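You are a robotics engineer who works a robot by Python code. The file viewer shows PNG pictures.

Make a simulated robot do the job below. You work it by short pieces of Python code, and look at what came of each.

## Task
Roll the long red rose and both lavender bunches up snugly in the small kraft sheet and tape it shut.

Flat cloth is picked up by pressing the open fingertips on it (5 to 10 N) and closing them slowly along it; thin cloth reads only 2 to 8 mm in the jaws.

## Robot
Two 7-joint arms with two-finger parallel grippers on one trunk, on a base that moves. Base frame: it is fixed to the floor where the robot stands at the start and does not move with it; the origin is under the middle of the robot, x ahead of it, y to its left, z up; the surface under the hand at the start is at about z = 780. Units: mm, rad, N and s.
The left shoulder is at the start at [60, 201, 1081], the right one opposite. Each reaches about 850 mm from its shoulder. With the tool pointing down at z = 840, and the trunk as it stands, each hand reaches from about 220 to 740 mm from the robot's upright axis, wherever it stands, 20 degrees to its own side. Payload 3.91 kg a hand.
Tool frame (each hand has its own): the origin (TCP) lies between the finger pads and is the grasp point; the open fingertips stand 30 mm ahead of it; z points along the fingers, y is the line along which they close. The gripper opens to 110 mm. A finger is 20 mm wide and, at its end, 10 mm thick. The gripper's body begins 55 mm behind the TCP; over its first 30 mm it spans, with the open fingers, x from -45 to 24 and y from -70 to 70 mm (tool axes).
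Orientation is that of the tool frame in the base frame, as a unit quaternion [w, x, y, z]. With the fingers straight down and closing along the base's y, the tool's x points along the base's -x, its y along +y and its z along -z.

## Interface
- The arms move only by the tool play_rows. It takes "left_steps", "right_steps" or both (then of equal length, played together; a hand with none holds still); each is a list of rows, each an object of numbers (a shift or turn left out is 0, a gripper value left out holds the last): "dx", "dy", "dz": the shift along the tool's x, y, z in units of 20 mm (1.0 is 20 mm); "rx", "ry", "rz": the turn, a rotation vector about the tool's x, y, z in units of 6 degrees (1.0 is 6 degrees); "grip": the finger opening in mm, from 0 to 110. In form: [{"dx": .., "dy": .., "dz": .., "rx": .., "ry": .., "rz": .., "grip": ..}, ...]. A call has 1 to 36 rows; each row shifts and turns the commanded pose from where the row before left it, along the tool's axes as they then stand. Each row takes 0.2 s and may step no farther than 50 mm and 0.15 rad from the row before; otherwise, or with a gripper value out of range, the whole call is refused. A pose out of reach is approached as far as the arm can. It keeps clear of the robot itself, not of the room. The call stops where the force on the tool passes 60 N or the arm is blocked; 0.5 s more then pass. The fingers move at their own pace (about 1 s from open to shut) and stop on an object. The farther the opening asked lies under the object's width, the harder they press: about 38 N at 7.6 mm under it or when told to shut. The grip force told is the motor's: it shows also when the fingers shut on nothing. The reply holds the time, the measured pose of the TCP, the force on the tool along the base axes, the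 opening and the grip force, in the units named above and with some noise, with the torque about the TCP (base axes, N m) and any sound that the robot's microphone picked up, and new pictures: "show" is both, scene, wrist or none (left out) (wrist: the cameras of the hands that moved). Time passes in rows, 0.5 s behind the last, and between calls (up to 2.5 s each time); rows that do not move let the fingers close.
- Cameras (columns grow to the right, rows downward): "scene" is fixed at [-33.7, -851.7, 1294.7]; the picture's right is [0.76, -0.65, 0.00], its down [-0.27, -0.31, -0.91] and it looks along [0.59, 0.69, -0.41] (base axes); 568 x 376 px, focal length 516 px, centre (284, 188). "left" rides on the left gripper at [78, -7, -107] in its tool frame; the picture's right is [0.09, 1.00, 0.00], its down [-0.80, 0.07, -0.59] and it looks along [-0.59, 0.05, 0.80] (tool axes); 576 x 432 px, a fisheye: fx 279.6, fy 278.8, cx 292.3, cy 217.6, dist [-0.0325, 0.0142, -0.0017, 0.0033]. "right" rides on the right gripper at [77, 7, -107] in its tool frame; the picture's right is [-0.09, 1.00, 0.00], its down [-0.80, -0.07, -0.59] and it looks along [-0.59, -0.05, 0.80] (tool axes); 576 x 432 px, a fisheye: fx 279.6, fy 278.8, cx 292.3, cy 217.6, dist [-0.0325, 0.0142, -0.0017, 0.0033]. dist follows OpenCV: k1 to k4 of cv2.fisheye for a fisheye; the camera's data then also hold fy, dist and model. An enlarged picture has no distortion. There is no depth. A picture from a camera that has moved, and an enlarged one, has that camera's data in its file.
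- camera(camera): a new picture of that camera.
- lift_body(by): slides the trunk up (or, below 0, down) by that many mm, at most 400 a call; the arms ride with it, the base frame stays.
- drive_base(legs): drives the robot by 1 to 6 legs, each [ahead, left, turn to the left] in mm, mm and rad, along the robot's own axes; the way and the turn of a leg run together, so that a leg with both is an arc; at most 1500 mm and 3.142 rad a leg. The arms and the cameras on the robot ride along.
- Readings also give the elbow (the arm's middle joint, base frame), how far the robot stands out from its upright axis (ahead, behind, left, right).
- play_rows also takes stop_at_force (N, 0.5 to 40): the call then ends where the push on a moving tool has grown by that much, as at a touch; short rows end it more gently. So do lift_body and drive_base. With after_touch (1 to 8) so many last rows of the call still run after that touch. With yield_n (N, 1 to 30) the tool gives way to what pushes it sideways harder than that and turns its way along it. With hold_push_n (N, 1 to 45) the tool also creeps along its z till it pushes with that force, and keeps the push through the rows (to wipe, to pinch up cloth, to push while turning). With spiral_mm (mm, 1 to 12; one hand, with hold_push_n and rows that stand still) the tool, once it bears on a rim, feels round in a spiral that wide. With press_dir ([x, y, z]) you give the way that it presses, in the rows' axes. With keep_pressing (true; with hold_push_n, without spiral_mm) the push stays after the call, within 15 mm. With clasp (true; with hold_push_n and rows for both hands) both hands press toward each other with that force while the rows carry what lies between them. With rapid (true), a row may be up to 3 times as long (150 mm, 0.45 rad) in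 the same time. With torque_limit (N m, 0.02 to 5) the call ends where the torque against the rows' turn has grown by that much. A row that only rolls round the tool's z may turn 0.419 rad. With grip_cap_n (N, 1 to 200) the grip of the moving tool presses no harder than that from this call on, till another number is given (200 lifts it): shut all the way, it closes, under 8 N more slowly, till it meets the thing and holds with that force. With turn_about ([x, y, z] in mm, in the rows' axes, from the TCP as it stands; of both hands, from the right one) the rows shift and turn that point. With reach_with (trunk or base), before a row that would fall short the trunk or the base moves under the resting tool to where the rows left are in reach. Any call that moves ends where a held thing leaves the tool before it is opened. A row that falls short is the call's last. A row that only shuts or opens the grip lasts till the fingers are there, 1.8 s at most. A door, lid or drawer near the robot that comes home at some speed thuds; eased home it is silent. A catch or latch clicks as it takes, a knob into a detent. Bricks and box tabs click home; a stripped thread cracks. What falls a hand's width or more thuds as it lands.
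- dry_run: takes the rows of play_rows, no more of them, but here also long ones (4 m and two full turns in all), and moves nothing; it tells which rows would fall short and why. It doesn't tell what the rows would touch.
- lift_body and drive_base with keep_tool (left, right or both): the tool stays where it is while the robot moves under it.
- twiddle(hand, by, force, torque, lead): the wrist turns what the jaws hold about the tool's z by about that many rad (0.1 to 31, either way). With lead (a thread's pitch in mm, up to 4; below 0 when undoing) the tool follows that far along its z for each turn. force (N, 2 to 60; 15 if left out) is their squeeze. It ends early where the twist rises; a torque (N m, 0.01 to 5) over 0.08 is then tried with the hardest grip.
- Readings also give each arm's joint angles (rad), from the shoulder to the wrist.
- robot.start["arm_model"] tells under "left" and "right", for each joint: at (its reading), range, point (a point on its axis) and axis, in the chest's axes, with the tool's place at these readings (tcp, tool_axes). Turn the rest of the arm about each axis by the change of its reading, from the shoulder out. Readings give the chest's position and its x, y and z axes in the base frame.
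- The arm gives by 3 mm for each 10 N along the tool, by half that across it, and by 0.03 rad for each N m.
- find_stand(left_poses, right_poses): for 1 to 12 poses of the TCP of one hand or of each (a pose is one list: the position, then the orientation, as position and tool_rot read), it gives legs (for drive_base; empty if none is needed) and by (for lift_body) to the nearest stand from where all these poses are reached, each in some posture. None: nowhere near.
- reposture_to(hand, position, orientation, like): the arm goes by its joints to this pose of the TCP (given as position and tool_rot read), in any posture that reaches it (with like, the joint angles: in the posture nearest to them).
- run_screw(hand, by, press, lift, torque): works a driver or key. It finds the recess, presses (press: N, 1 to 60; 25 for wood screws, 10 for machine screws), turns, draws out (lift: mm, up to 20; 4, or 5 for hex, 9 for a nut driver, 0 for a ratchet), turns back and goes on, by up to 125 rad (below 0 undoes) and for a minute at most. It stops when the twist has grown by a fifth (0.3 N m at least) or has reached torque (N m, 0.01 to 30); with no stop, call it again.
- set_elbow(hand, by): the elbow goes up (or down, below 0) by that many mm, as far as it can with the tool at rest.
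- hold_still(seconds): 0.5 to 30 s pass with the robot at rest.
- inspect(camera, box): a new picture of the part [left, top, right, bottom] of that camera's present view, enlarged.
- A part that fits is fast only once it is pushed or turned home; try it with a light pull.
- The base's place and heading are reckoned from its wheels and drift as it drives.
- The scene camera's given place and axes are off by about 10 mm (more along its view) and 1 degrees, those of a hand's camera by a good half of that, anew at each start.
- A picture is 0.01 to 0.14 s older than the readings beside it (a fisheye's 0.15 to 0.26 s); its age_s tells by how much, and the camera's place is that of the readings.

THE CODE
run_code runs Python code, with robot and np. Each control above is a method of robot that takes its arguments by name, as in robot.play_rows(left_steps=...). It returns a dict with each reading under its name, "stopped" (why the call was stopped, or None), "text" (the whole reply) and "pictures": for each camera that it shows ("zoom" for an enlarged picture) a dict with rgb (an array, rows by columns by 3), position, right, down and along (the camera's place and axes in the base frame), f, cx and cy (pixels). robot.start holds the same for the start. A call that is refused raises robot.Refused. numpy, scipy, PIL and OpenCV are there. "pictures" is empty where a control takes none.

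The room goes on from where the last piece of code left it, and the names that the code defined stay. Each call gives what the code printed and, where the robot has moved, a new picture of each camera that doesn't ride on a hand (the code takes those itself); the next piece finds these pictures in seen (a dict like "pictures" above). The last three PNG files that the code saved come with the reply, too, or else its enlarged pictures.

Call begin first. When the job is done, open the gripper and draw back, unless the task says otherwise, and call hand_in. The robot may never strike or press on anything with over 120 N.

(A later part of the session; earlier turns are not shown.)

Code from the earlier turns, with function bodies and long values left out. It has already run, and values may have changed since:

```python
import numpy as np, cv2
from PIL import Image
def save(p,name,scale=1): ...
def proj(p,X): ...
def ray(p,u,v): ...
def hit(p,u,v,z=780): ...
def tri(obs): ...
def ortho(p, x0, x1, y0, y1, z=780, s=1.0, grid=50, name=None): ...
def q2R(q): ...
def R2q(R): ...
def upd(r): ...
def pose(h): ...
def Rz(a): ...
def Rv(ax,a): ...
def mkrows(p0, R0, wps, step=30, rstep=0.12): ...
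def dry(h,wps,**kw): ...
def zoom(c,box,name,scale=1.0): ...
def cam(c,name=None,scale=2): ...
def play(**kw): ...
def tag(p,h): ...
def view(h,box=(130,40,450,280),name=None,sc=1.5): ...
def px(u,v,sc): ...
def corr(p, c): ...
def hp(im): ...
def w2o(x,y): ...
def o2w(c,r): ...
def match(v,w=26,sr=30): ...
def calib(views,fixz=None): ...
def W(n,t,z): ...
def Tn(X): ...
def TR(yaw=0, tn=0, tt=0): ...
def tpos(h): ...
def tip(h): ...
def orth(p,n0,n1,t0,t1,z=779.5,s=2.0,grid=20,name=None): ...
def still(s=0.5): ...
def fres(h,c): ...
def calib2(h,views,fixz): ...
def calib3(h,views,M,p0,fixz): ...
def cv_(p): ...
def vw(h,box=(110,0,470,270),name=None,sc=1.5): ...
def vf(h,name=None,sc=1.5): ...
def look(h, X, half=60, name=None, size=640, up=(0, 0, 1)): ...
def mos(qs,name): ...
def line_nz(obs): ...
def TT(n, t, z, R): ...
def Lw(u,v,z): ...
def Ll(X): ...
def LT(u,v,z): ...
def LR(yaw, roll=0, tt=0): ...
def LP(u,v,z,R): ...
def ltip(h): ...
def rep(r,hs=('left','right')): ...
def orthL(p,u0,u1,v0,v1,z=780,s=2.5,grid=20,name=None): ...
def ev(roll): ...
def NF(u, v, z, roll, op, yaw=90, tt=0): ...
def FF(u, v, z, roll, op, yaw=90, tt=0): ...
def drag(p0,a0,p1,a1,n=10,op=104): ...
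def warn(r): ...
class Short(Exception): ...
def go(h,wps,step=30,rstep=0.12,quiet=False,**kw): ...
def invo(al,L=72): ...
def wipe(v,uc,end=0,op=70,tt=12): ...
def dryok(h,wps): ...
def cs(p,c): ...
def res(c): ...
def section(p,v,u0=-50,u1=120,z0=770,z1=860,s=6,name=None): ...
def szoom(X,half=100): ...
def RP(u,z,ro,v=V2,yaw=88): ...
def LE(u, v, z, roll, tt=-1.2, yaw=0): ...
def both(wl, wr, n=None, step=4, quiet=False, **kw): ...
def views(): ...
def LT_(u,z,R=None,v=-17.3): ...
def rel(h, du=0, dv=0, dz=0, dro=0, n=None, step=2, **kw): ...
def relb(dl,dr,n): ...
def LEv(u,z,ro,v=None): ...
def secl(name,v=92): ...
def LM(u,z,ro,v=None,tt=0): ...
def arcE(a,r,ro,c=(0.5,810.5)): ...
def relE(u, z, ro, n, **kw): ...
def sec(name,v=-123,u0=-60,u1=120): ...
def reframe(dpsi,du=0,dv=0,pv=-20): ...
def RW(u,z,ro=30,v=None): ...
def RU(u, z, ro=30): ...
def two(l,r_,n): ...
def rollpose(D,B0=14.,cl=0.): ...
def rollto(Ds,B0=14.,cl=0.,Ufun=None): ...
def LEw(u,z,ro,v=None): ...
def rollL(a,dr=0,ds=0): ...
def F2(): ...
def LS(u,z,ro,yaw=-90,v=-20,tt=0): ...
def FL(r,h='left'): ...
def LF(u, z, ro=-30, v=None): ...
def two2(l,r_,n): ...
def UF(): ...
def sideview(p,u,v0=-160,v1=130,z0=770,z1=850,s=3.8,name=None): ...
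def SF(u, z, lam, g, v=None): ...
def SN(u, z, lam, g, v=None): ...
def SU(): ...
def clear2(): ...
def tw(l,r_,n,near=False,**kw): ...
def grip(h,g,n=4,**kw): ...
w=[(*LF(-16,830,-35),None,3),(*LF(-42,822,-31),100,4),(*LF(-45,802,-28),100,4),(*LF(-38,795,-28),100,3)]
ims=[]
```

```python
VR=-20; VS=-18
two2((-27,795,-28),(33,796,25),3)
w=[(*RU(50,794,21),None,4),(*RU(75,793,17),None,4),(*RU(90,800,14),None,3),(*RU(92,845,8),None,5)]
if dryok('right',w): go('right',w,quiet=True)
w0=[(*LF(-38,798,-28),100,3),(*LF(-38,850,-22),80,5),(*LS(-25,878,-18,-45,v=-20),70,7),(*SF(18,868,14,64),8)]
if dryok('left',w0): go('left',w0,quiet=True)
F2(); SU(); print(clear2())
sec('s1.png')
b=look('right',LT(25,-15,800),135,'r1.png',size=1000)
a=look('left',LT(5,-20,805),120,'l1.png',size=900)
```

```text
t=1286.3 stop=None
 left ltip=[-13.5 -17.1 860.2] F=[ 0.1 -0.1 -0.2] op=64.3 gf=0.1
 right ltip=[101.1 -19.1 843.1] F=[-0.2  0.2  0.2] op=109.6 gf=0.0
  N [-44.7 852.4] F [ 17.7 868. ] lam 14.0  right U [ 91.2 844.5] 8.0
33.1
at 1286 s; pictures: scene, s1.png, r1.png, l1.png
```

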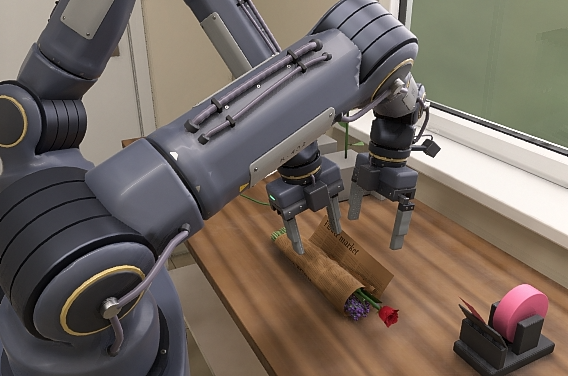

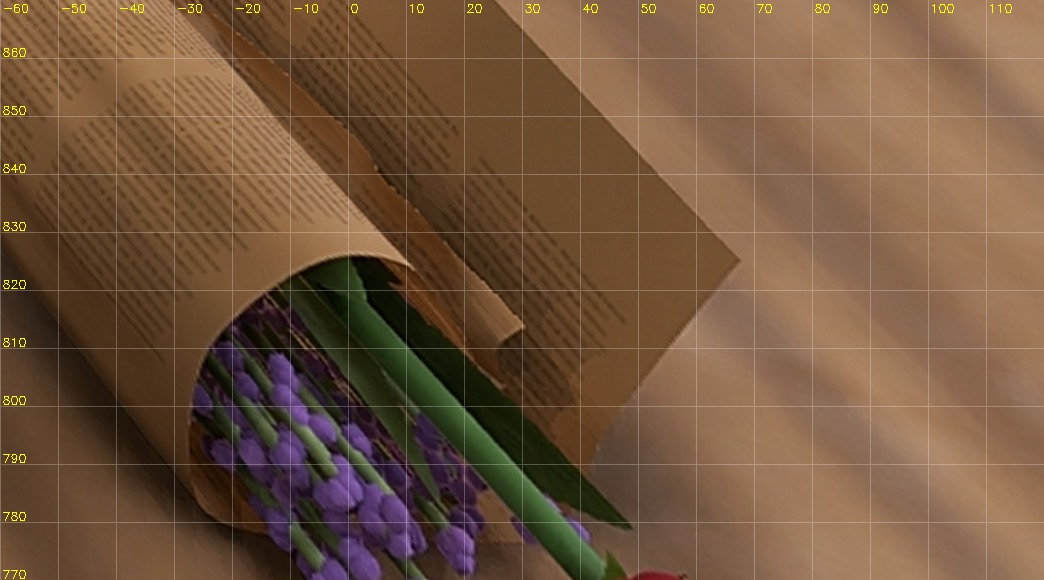

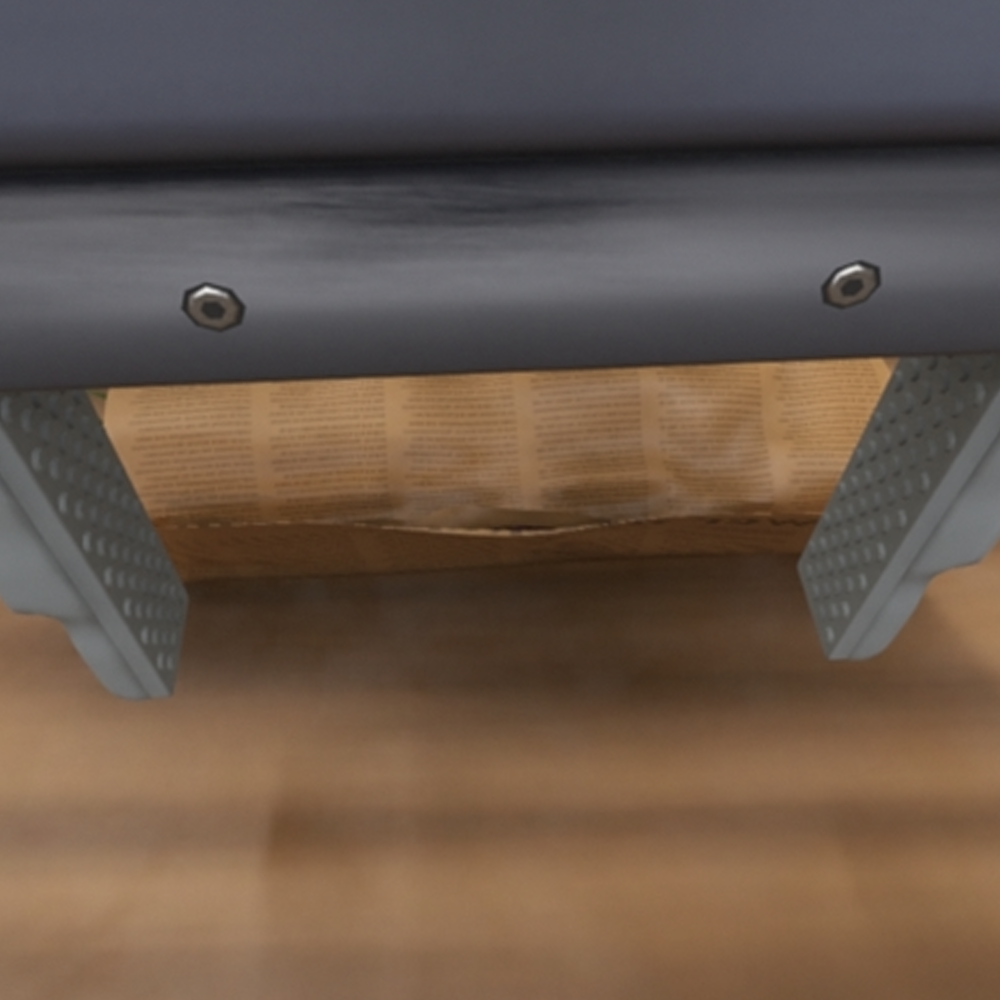

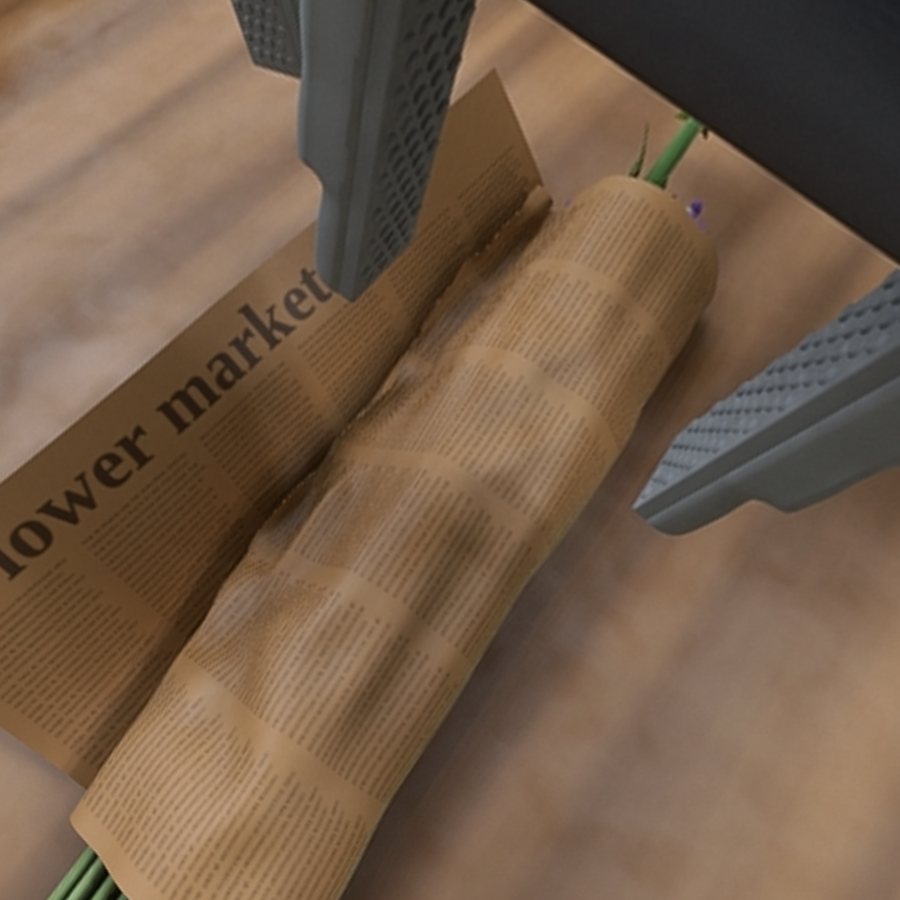

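```python
ims=[]
go('right',[(*RU(95,815,12),None,3),(*RU(92,791,15),None,4)],quiet=True)
go('left',[(*SF(10,835,10,64),5)],quiet=True)
for p_ in [(10,824.5,10,64),(14.5,818.5,10,64),(18,812,10,64),(21.5,806.5,11,64)]:
    r=go('left',[(*SF(*p_),3)],quiet=True,stop_at_force=1.6); st=r['stopped']; r=F2(); SU(); ims.append(sec(None))
    if st or np.linalg.norm(FL(r))>1.3: print('halt',st); break
Image.fromarray(np.vstack(ims[-2:])).save('s1.png')
a=look('left',LT(10,-20,800),110,'l1.png',size=900)
```

```text
t=1291.0 stop=None
 left ltip=[-21.  -17.3 820.4] F=[-0.1  0.2 -0.1] op=64.3 gf=0.0
 right ltip=[101.5 -20.  790.2] F=[ 0.1 -0.3  0.2] op=109.6 gf=0.2
  N [-52.6 814.9] F [ 10.7 826. ] lam 9.9  right U [ 91.8 792.7] 14.8
t=1292.6 stop=None
 left ltip=[-16.5 -19.3 812.1] F=[-0.3 -0.2  0.1] op=64.3 gf=0.0
 right ltip=[101.5 -20.  790.2] F=[ 0.3 -0.4  0. ] op=109.6 gf=0.0
  N [-48.2 806.7] F [ 15.1 817.6] lam 9.8  right U [ 91.8 792.7] 14.8
t=1294.1 stop=None
 left ltip=[-14.  -15.9 805.2] F=[-0.1  0.3  0. ] op=64.3 gf=0.0
 right ltip=[101.5 -20.  790.2] F=[0.  0.2 0. ] op=109.6 gf=0.1
  N [-45.6 799.5] F [ 17.7 810.8] lam 10.1  right U [ 91.8 792.7] 14.8
t=1295.5 stop=None
 left ltip=[ -9.9 -19.7 803. ] F=[-0.2 -0.1  0.5] op=64.3 gf=0.0
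 right ltip=[101.5 -20.  790.2] F=[ 0.1 -0.2 -0.4] op=109.6 gf=0.2
  N [-41.4 796.7] F [ 21.7 809.2] lam 11.2  right U [ 91.8 792.7] 14.8
at 1296 s; pictures: scene, s1.png, l1.png
```

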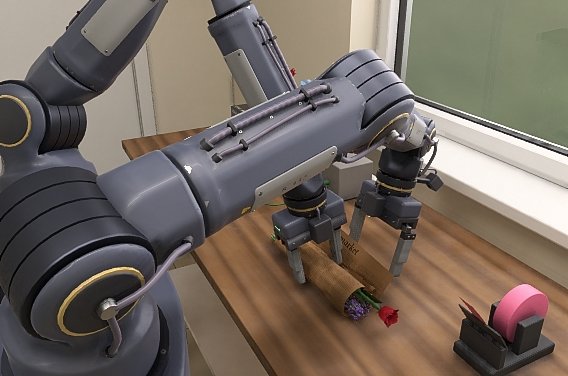

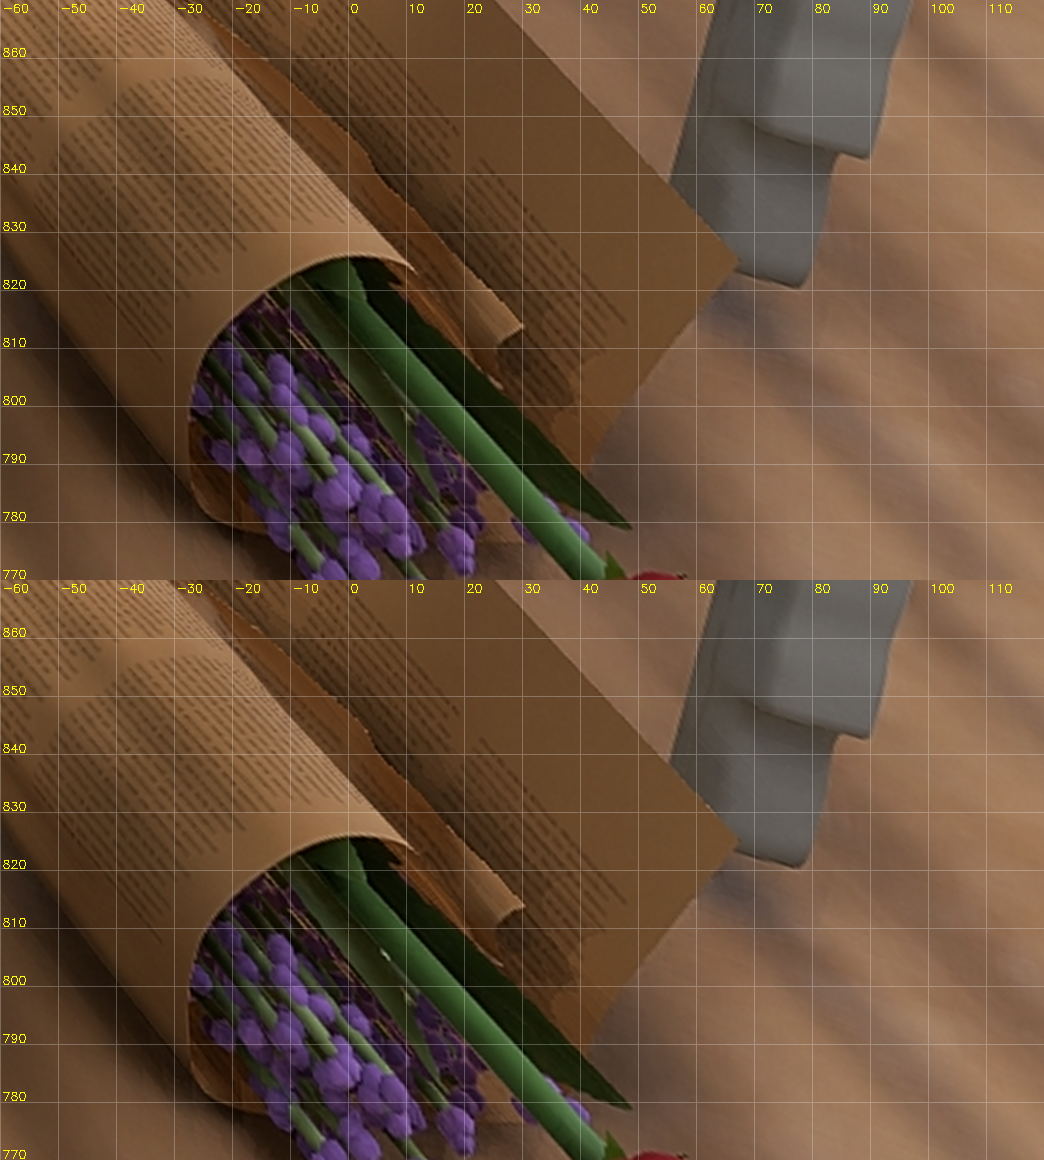

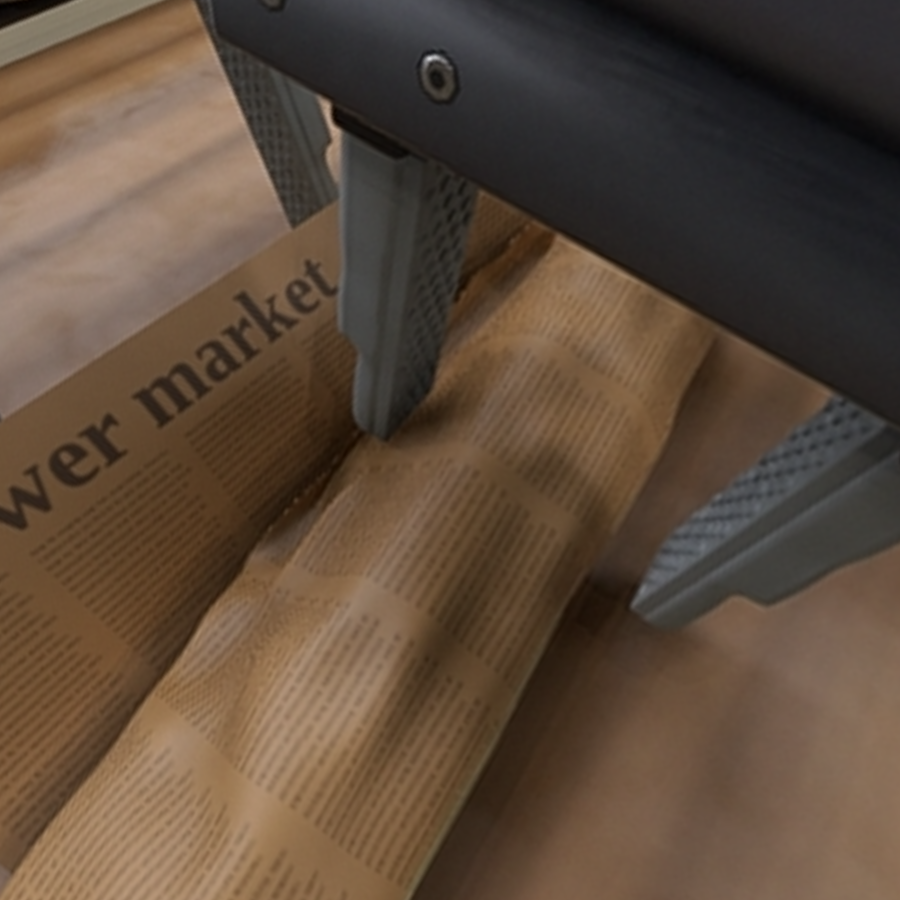

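```python
ims=[]
go('left',[(*SF(24,814,14,64),2),(*SN(-33,787,34,62),6)],quiet=True,grip_cap_n=8); F2(); SU()
go('left',[(*SN(-25.5,786,35,51),1),(*SN(-25.5,786,35,51),3)],quiet=True); F2(); SU(); ims.append(sec(None))
r=go('left',[(*SN(-23.5,790.5,24,51),6)],quiet=True,stop_at_force=2); F2(); SU(); ims.append(sec(None))
go('left',[(*SN(-22.3,790,24,47),1),(*SN(-22.3,790,24,47),3)],quiet=True,grip_cap_n=3); F2(); SU(); ims.append(sec(None))
Image.fromarray(np.vstack(ims[:2])).save('s1.png'); Image.fromarray(ims[2]).save('s2.png')
a=look('left',LT(10,-20,800),110,'l1.png',size=900)
```

```text
t=1298.3 stop=None
 left ltip=[ -8.1 -15.8 803. ] F=[-0.5 -0.1  2.7] op=62.4 gf=0.0
 right ltip=[101.3 -20.3 790.2] F=[ 0.   0.1 -0.3] op=109.6 gf=0.1
  N [-34.  785.7] F [ 17.9 820.3] lam 33.7  right U [ 91.7 792.7] 14.8
t=1299.8 stop=None
 left ltip=[ -5.4 -21.5 801. ] F=[-2.7 -0.1  3.7] op=53.3 gf=0.4
 right ltip=[101.3 -20.4 790.3] F=[ 0.1 -0.3 -0. ] op=109.6 gf=0.0
  N [-27.2 785.7] F [ 16.5 816.3] lam 35.0  right U [ 91.6 792.8] 14.8
t=1301.0 stop=None
 left ltip=[ -4.7 -19.7 800.3] F=[0.5 0.3 1.9] op=50.4 gf=0.1
 right ltip=[101.4 -20.4 790.3] F=[-0.2  0.1 -0.1] op=109.6 gf=0.1
  N [-25.3 785.9] F [ 16.  814.7] lam 34.9  right U [ 91.7 792.8] 14.8
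Traceback (most recent call last):
  File "code217", line 5, in <module>
    go('left',[(*SN(-22.3,790,24,47),1),(*SN(-22.3,790,24,47),3)],quiet=True,grip_cap_n=3); F2(); SU(); ims.append(sec(None))
    ~~^^^^^^^^^^^^^^^^^^^^^^^^^^^^^^^^^^^^^^^^^^^^^^^^^^^^^^^^^^^^^^^^^^^^^^^^^^^^^^^^^^^^
  File "code58", line 9, in go
    r=play(**{h+'_steps':rows[i:i+36]},**kw)
  File "code4", line 3, in play
    r=upd(robot.play_rows(**kw)); return r
          ~~~~~~~~~~~~~~~^^^^^^
Refused: row 1 steps farther than a row can; nothing moved
at 1301 s; pictures: scene, 1751_zoom.png, 1754_zoom.png
```

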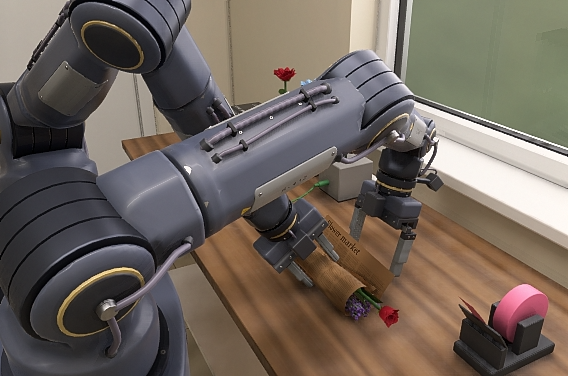

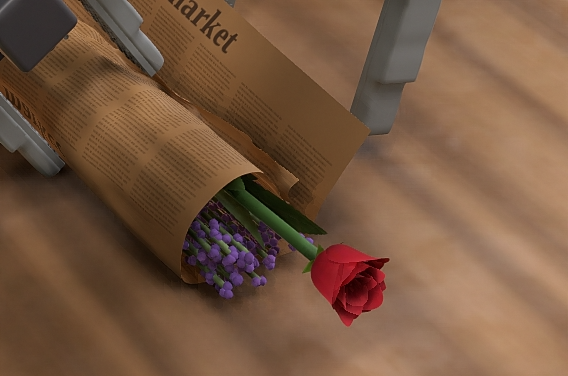

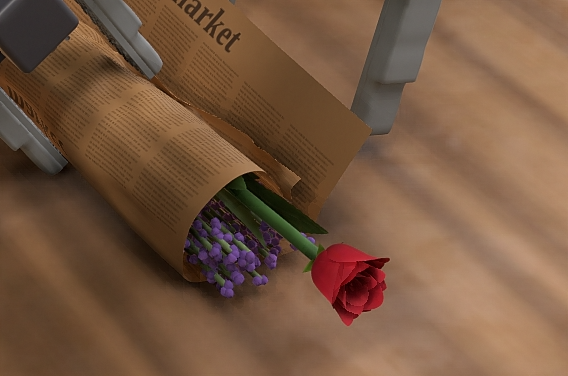

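```python
ims=[]
r=go('left',[(*SN(-24.5,788.5,33,50.5),2),(*SN(-23.5,790.5,24,50.5),5)],quiet=True); F2(); SU(); ims.append(sec(None))
go('left',[(*SN(-22.3,790,24,47),2),(*SN(-22.3,790,24,47),3)],quiet=True,grip_cap_n=3); F2(); SU(); ims.append(sec(None))
Image.fromarray(np.vstack(ims[:2])).save('s1.png')
a=look('left',LT(10,-20,800),110,'l1.png',size=900)
```

```text
t=1303.3 stop=None
 left ltip=[ -0.1 -17.4 801.1] F=[ 0.1  0.4 -0.1] op=50.4 gf=0.3
 right ltip=[101.4 -20.2 790.3] F=[0.1 0.3 0.1] op=109.6 gf=0.1
  N [-23.1 790.7] F [ 22.8 811.5] lam 24.5  right U [ 91.8 792.8] 14.8
t=1305.6 stop=None
 left ltip=[ -0.8 -17.8 798.5] F=[ 0.2  0.  -0.3] op=45.8 gf=0.2
 right ltip=[101.5 -20.1 790.2] F=[ 0.3 -0.2  0.4] op=109.6 gf=0.0
  N [-21.8 789.2] F [ 20.1 807.8] lam 23.9  right U [ 91.8 792.7] 14.8
at 1306 s; pictures: scene, s1.png, l1.png
```

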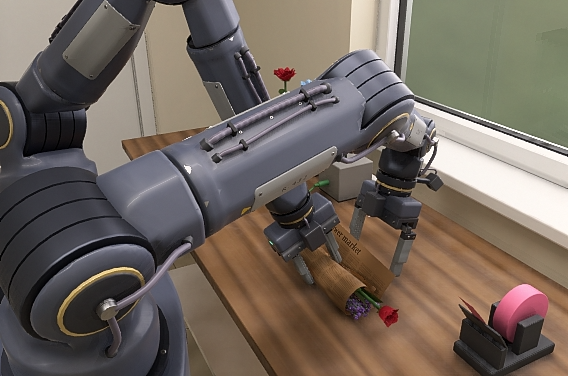

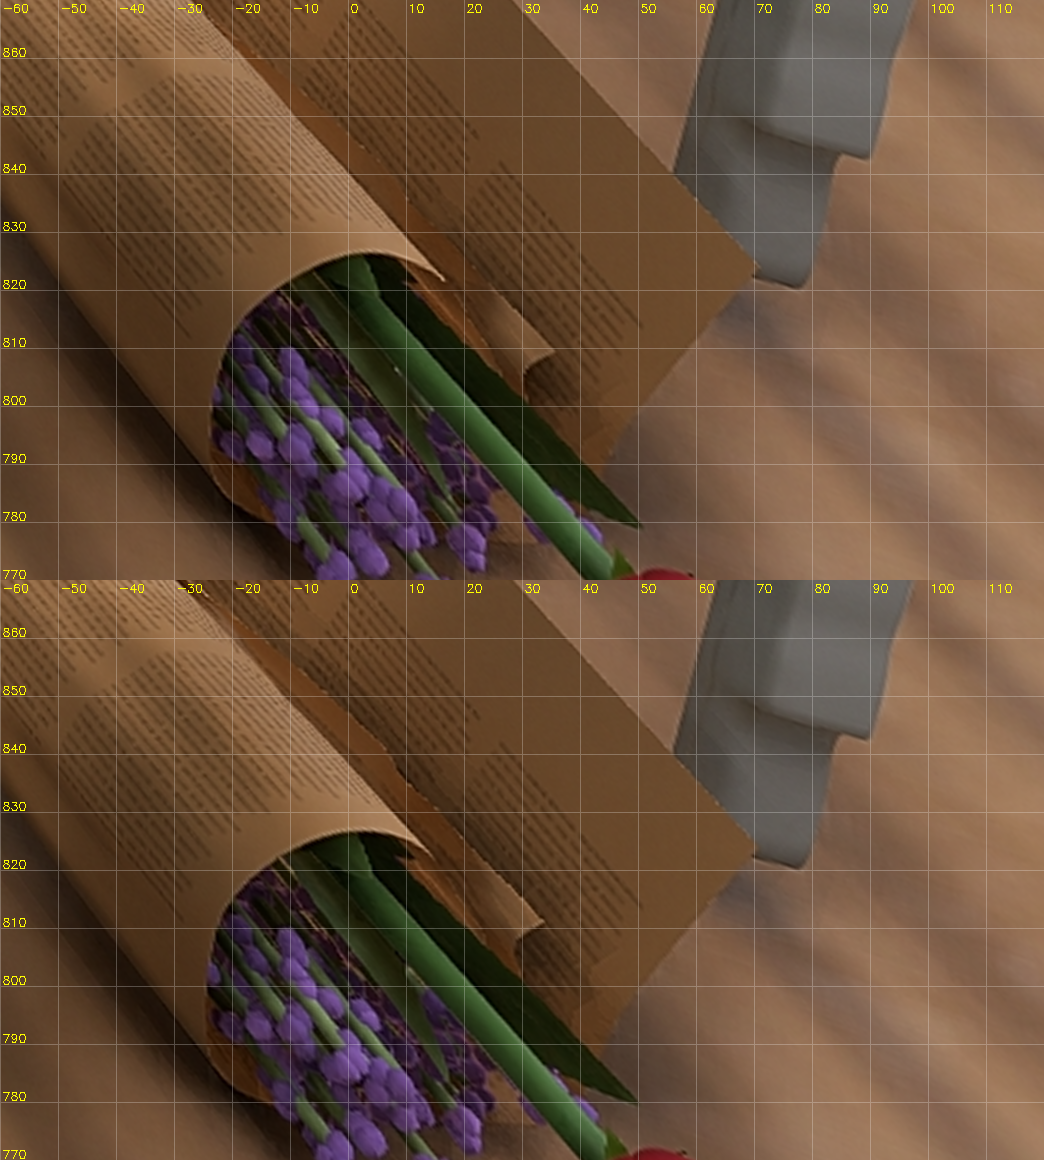

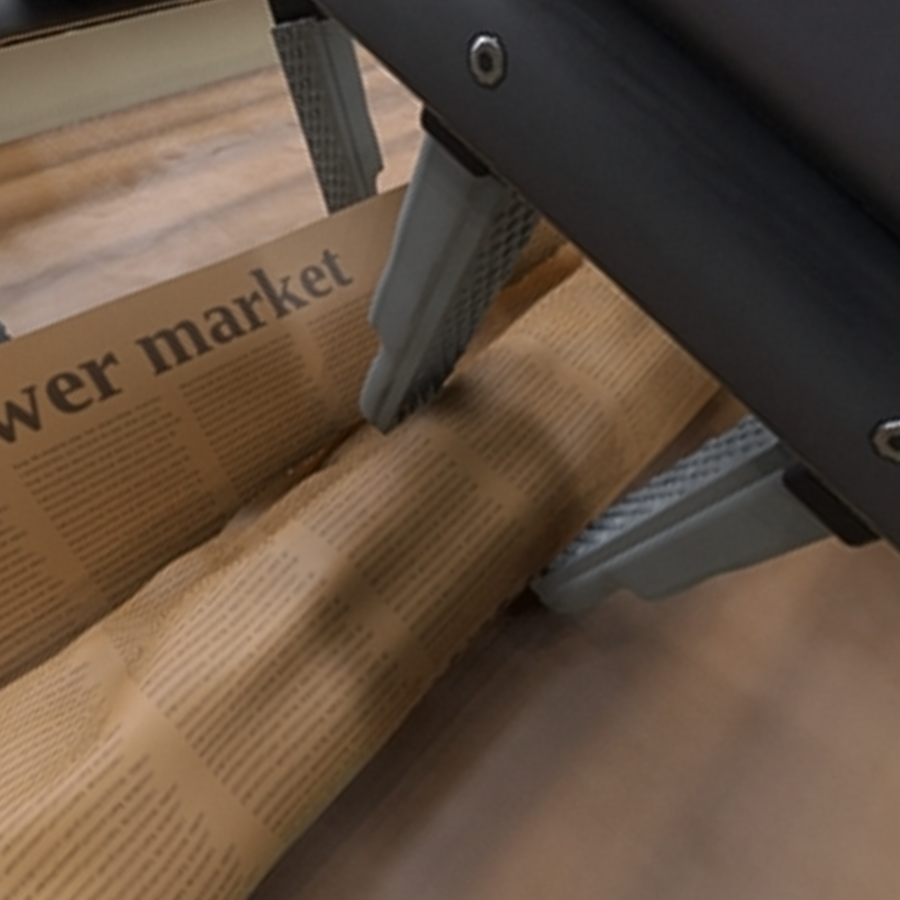

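```python
ims=[]
go('right',[(*RU(70,790,18),None,4),(*RU(52,789.5,20),None,5)],quiet=True); F2(); SU(); print(clear2())
for r_ in [(44,789,20),(39,790.5,22),(35.5,794,26),(32.5,798.5,30),(29,803,33)]:
    r=go('right',[(*RU(*r_),None,4)],quiet=True,stop_at_force=2.5); st=r['stopped']; r=F2(); SU(); print(clear2()); ims.append(sec(None))
    if st or np.linalg.norm(FL(r,'right'))>1.8: print('halt',st); break
Image.fromarray(np.vstack([ims[1],ims[2]])).save('s1.png'); Image.fromarray(np.vstack(ims[-2:])).save('s2.png')
a=look('left',LT(10,0,810),120,'l1.png',size=900)
```

```text
t=1308.6 stop=None
 left ltip=[  0.5 -18.7 799.8] F=[-0.2  0.4 -0.2] op=47.0 gf=0.1
 right ltip=[ 60.9 -20.8 785.9] F=[-0.1  0.1 -0.1] op=109.6 gf=0.0
  N [-21.  790.3] F [ 22.  809.3] lam 23.8  right U [ 51.5 789.3] 20.0
20.6
t=1310.3 stop=None
 left ltip=[  0.5 -18.7 799.8] F=[ 0.  -0.  -0.2] op=47.0 gf=0.4
 right ltip=[ 54.6 -19.1 787.5] F=[ 0.2 -0.2  0.2] op=109.6 gf=0.0
  N [-21.  790.3] F [ 22.  809.3] lam 23.8  right U [ 45.2 791. ] 20.1
14.6
t=1311.9 stop=None
 left ltip=[  0.5 -18.8 799.8] F=[-0.2  0.   0.1] op=47.0 gf=0.5
 right ltip=[ 46.9 -20.9 784.4] F=[-0.1 -0.1 -0.3] op=109.6 gf=0.0
  N [-21.  790.3] F [ 22.  809.3] lam 23.8  right U [ 37.7 788.2] 21.8
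10.9
t=1313.7 stop=None
 left ltip=[  0.5 -18.7 799.8] F=[-0.1 -0.1  0.2] op=47.0 gf=0.2
 right ltip=[ 46.3 -19.5 791.5] F=[0.5 0.3 0.3] op=109.6 gf=0.1
  N [-21.  790.3] F [ 22.  809.3] lam 23.8  right U [ 37.3 795.9] 26.2
14.9
t=1315.4 stop=None
 left ltip=[  0.4 -18.7 799.8] F=[-0.6 -0.1  0.2] op=47.0 gf=0.3
 right ltip=[ 40.3 -20.  792. ] F=[ 0.5 -0.2 -0.3] op=109.6 gf=0.1
  N [-21.1 790.3] F [ 21.9 809.3] lam 23.8  right U [ 31.6 797. ] 29.8
15.8
t=1317.1 stop=None
 left ltip=[  0.4 -18.7 799.8] F=[-0.3  0.2 -0. ] op=47.0 gf=0.2
 right ltip=[ 37.6 -19.6 797. ] F=[ 0.2 -0.  -0. ] op=109.6 gf=0.1
  N [-21.1 790.3] F [ 21.9 809.3] lam 23.8  right U [ 29.2 802.5] 33.0
15.6
at 1317 s; pictures: scene, s1.png, s2.png, l1.png
```

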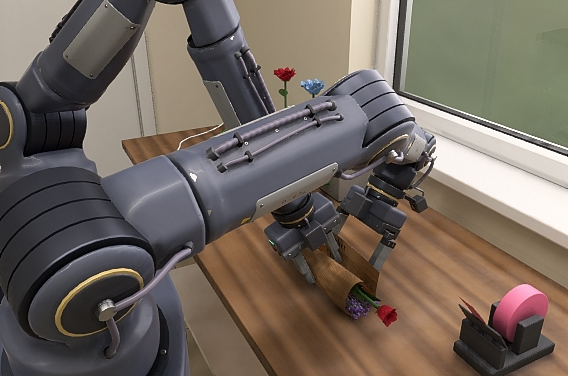

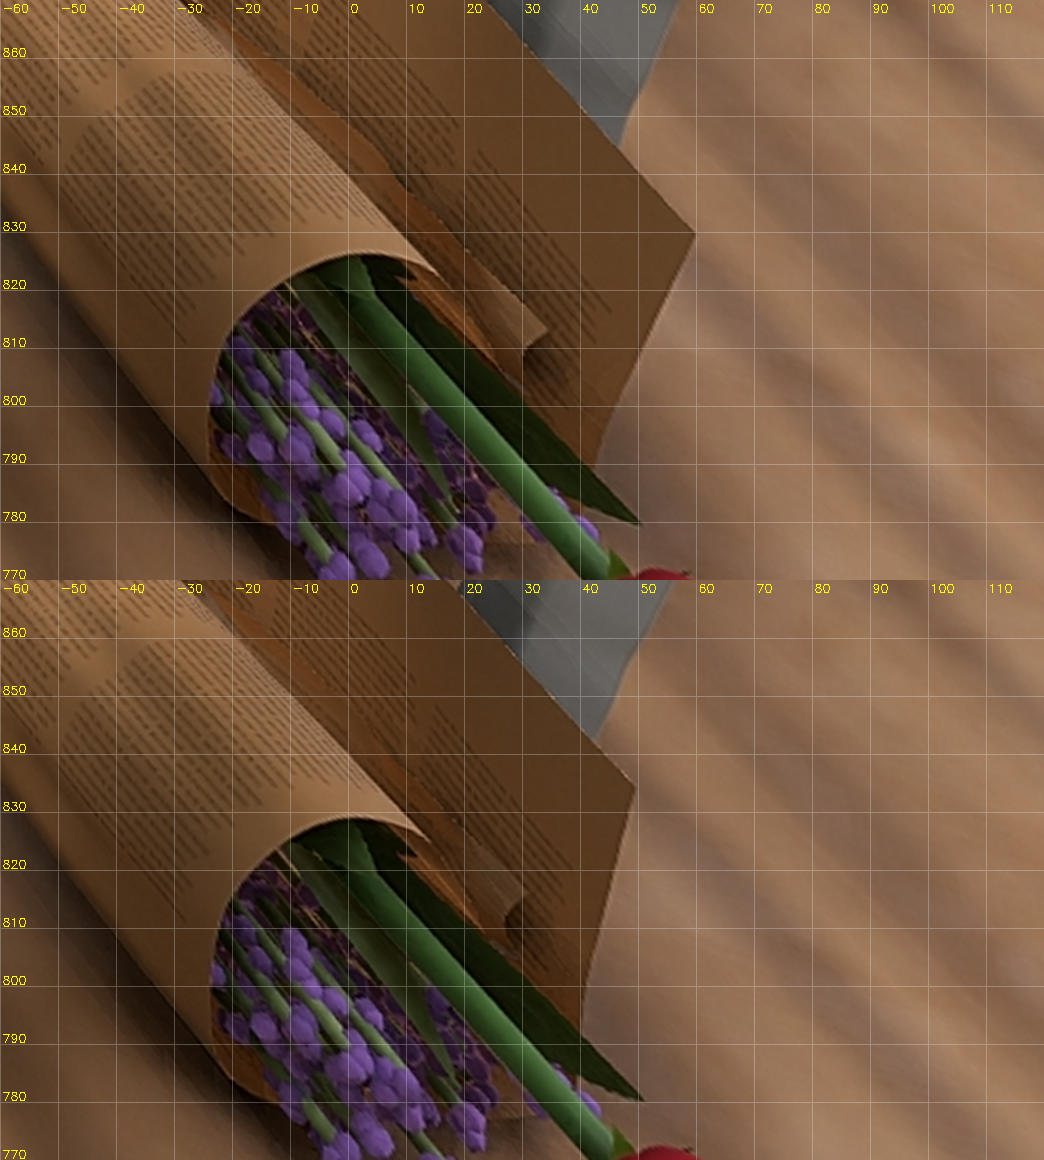

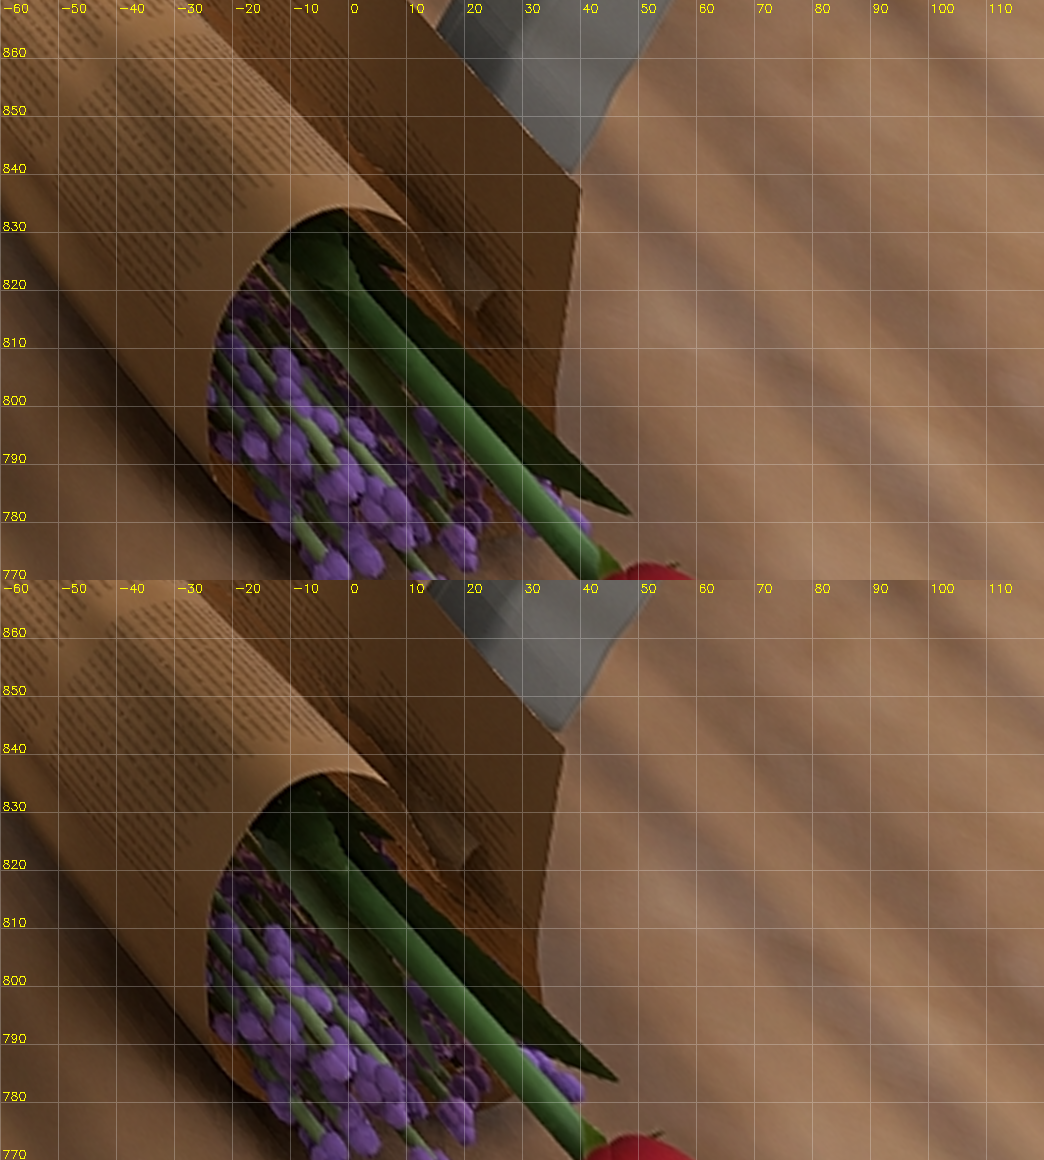

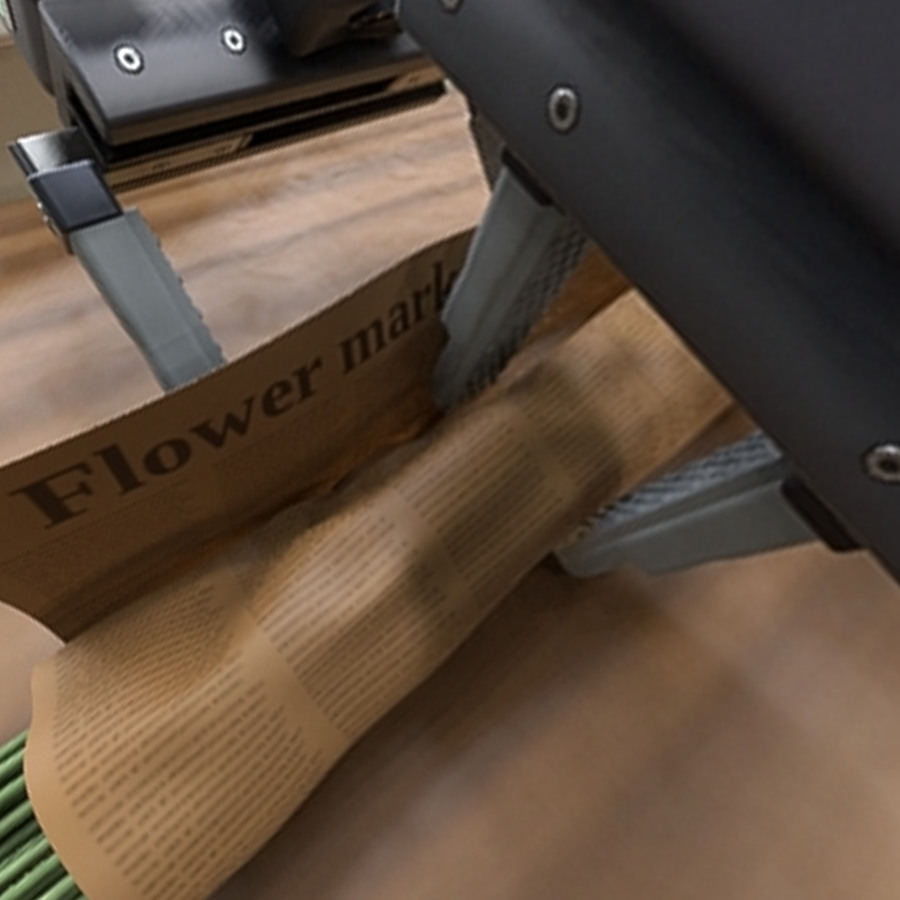

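```python
ims=[]
go('left',[(*SN(-22,790,25,55),1),(*SN(-22.5,790,26,55),2)],quiet=True,grip_cap_n=8)
go('left',[(*SN(-23,790,42,55),6)],quiet=True); F2(); SU(); ims.append(sec(None))
VS=-52
go('left',[(*SN(-23.5,790,42,55),8)],quiet=True); F2(); SU(); print(clear2()); ims.append(sec(None))
go('left',[(*SN(-22.5,789.5,42,49),1),(*SN(-22.5,789.5,42,49),2)],quiet=True); F2(); SU(); ims.append(sec(None))
go('left',[(*SN(-22,788.5,26,49),7)],quiet=True); F2(); SU(); print(clear2()); ims.append(sec(None))
Image.fromarray(np.vstack(ims[:2])).save('s1.png'); Image.fromarray(np.vstack(ims[-2:])).save('s2.png')
a=look('left',LT(10,-10,810),120,'l1.png',size=900)
```

```text
t=1320.0 stop=None
 left ltip=[ -2.7 -19.7 807.2] F=[-0.6  0.3 -0.1] op=54.8 gf=0.2
 right ltip=[ 37.5 -20.  797. ] F=[ 0.2  0.2 -0.2] op=109.6 gf=0.1
  N [-23.  788.9] F [ 17.7 825.6] lam 42.1  right U [ 29.2 802.5] 33.0
t=1322.4 stop=None
 left ltip=[ -3.  -51.6 809.1] F=[-0.7  0.   0.1] op=54.8 gf=0.2
 right ltip=[ 37.5 -20.  797. ] F=[ 0.3 -0.2 -0.6] op=109.8 gf=0.0
  N [-23.4 790.8] F [ 17.3 827.5] lam 42.1  right U [ 29.2 802.5] 33.0
32.9
t=1324.3 stop=None
 left ltip=[ -4.6 -51.  805.3] F=[-0.3 -0.3 -0.2] op=48.9 gf=0.1
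 right ltip=[ 37.5 -20.  797.1] F=[ 0.7 -0.1 -0.4] op=109.8 gf=0.1
  N [-22.7 788.9] F [ 13.5 821.7] lam 42.2  right U [ 29.2 802.6] 33.0
t=1326.6 stop=None
 left ltip=[ -1.  -50.9 798.9] F=[-0.   0.3  0.3] op=48.9 gf=0.2
 right ltip=[ 37.6 -19.8 797. ] F=[0.4 0.  0.1] op=109.8 gf=0.0
  N [-22.9 788.1] F [ 21.  809.7] lam 26.2  right U [ 29.2 802.5] 33.0
16.6
at 1327 s; pictures: scene, s1.png, s2.png, l1.png
```

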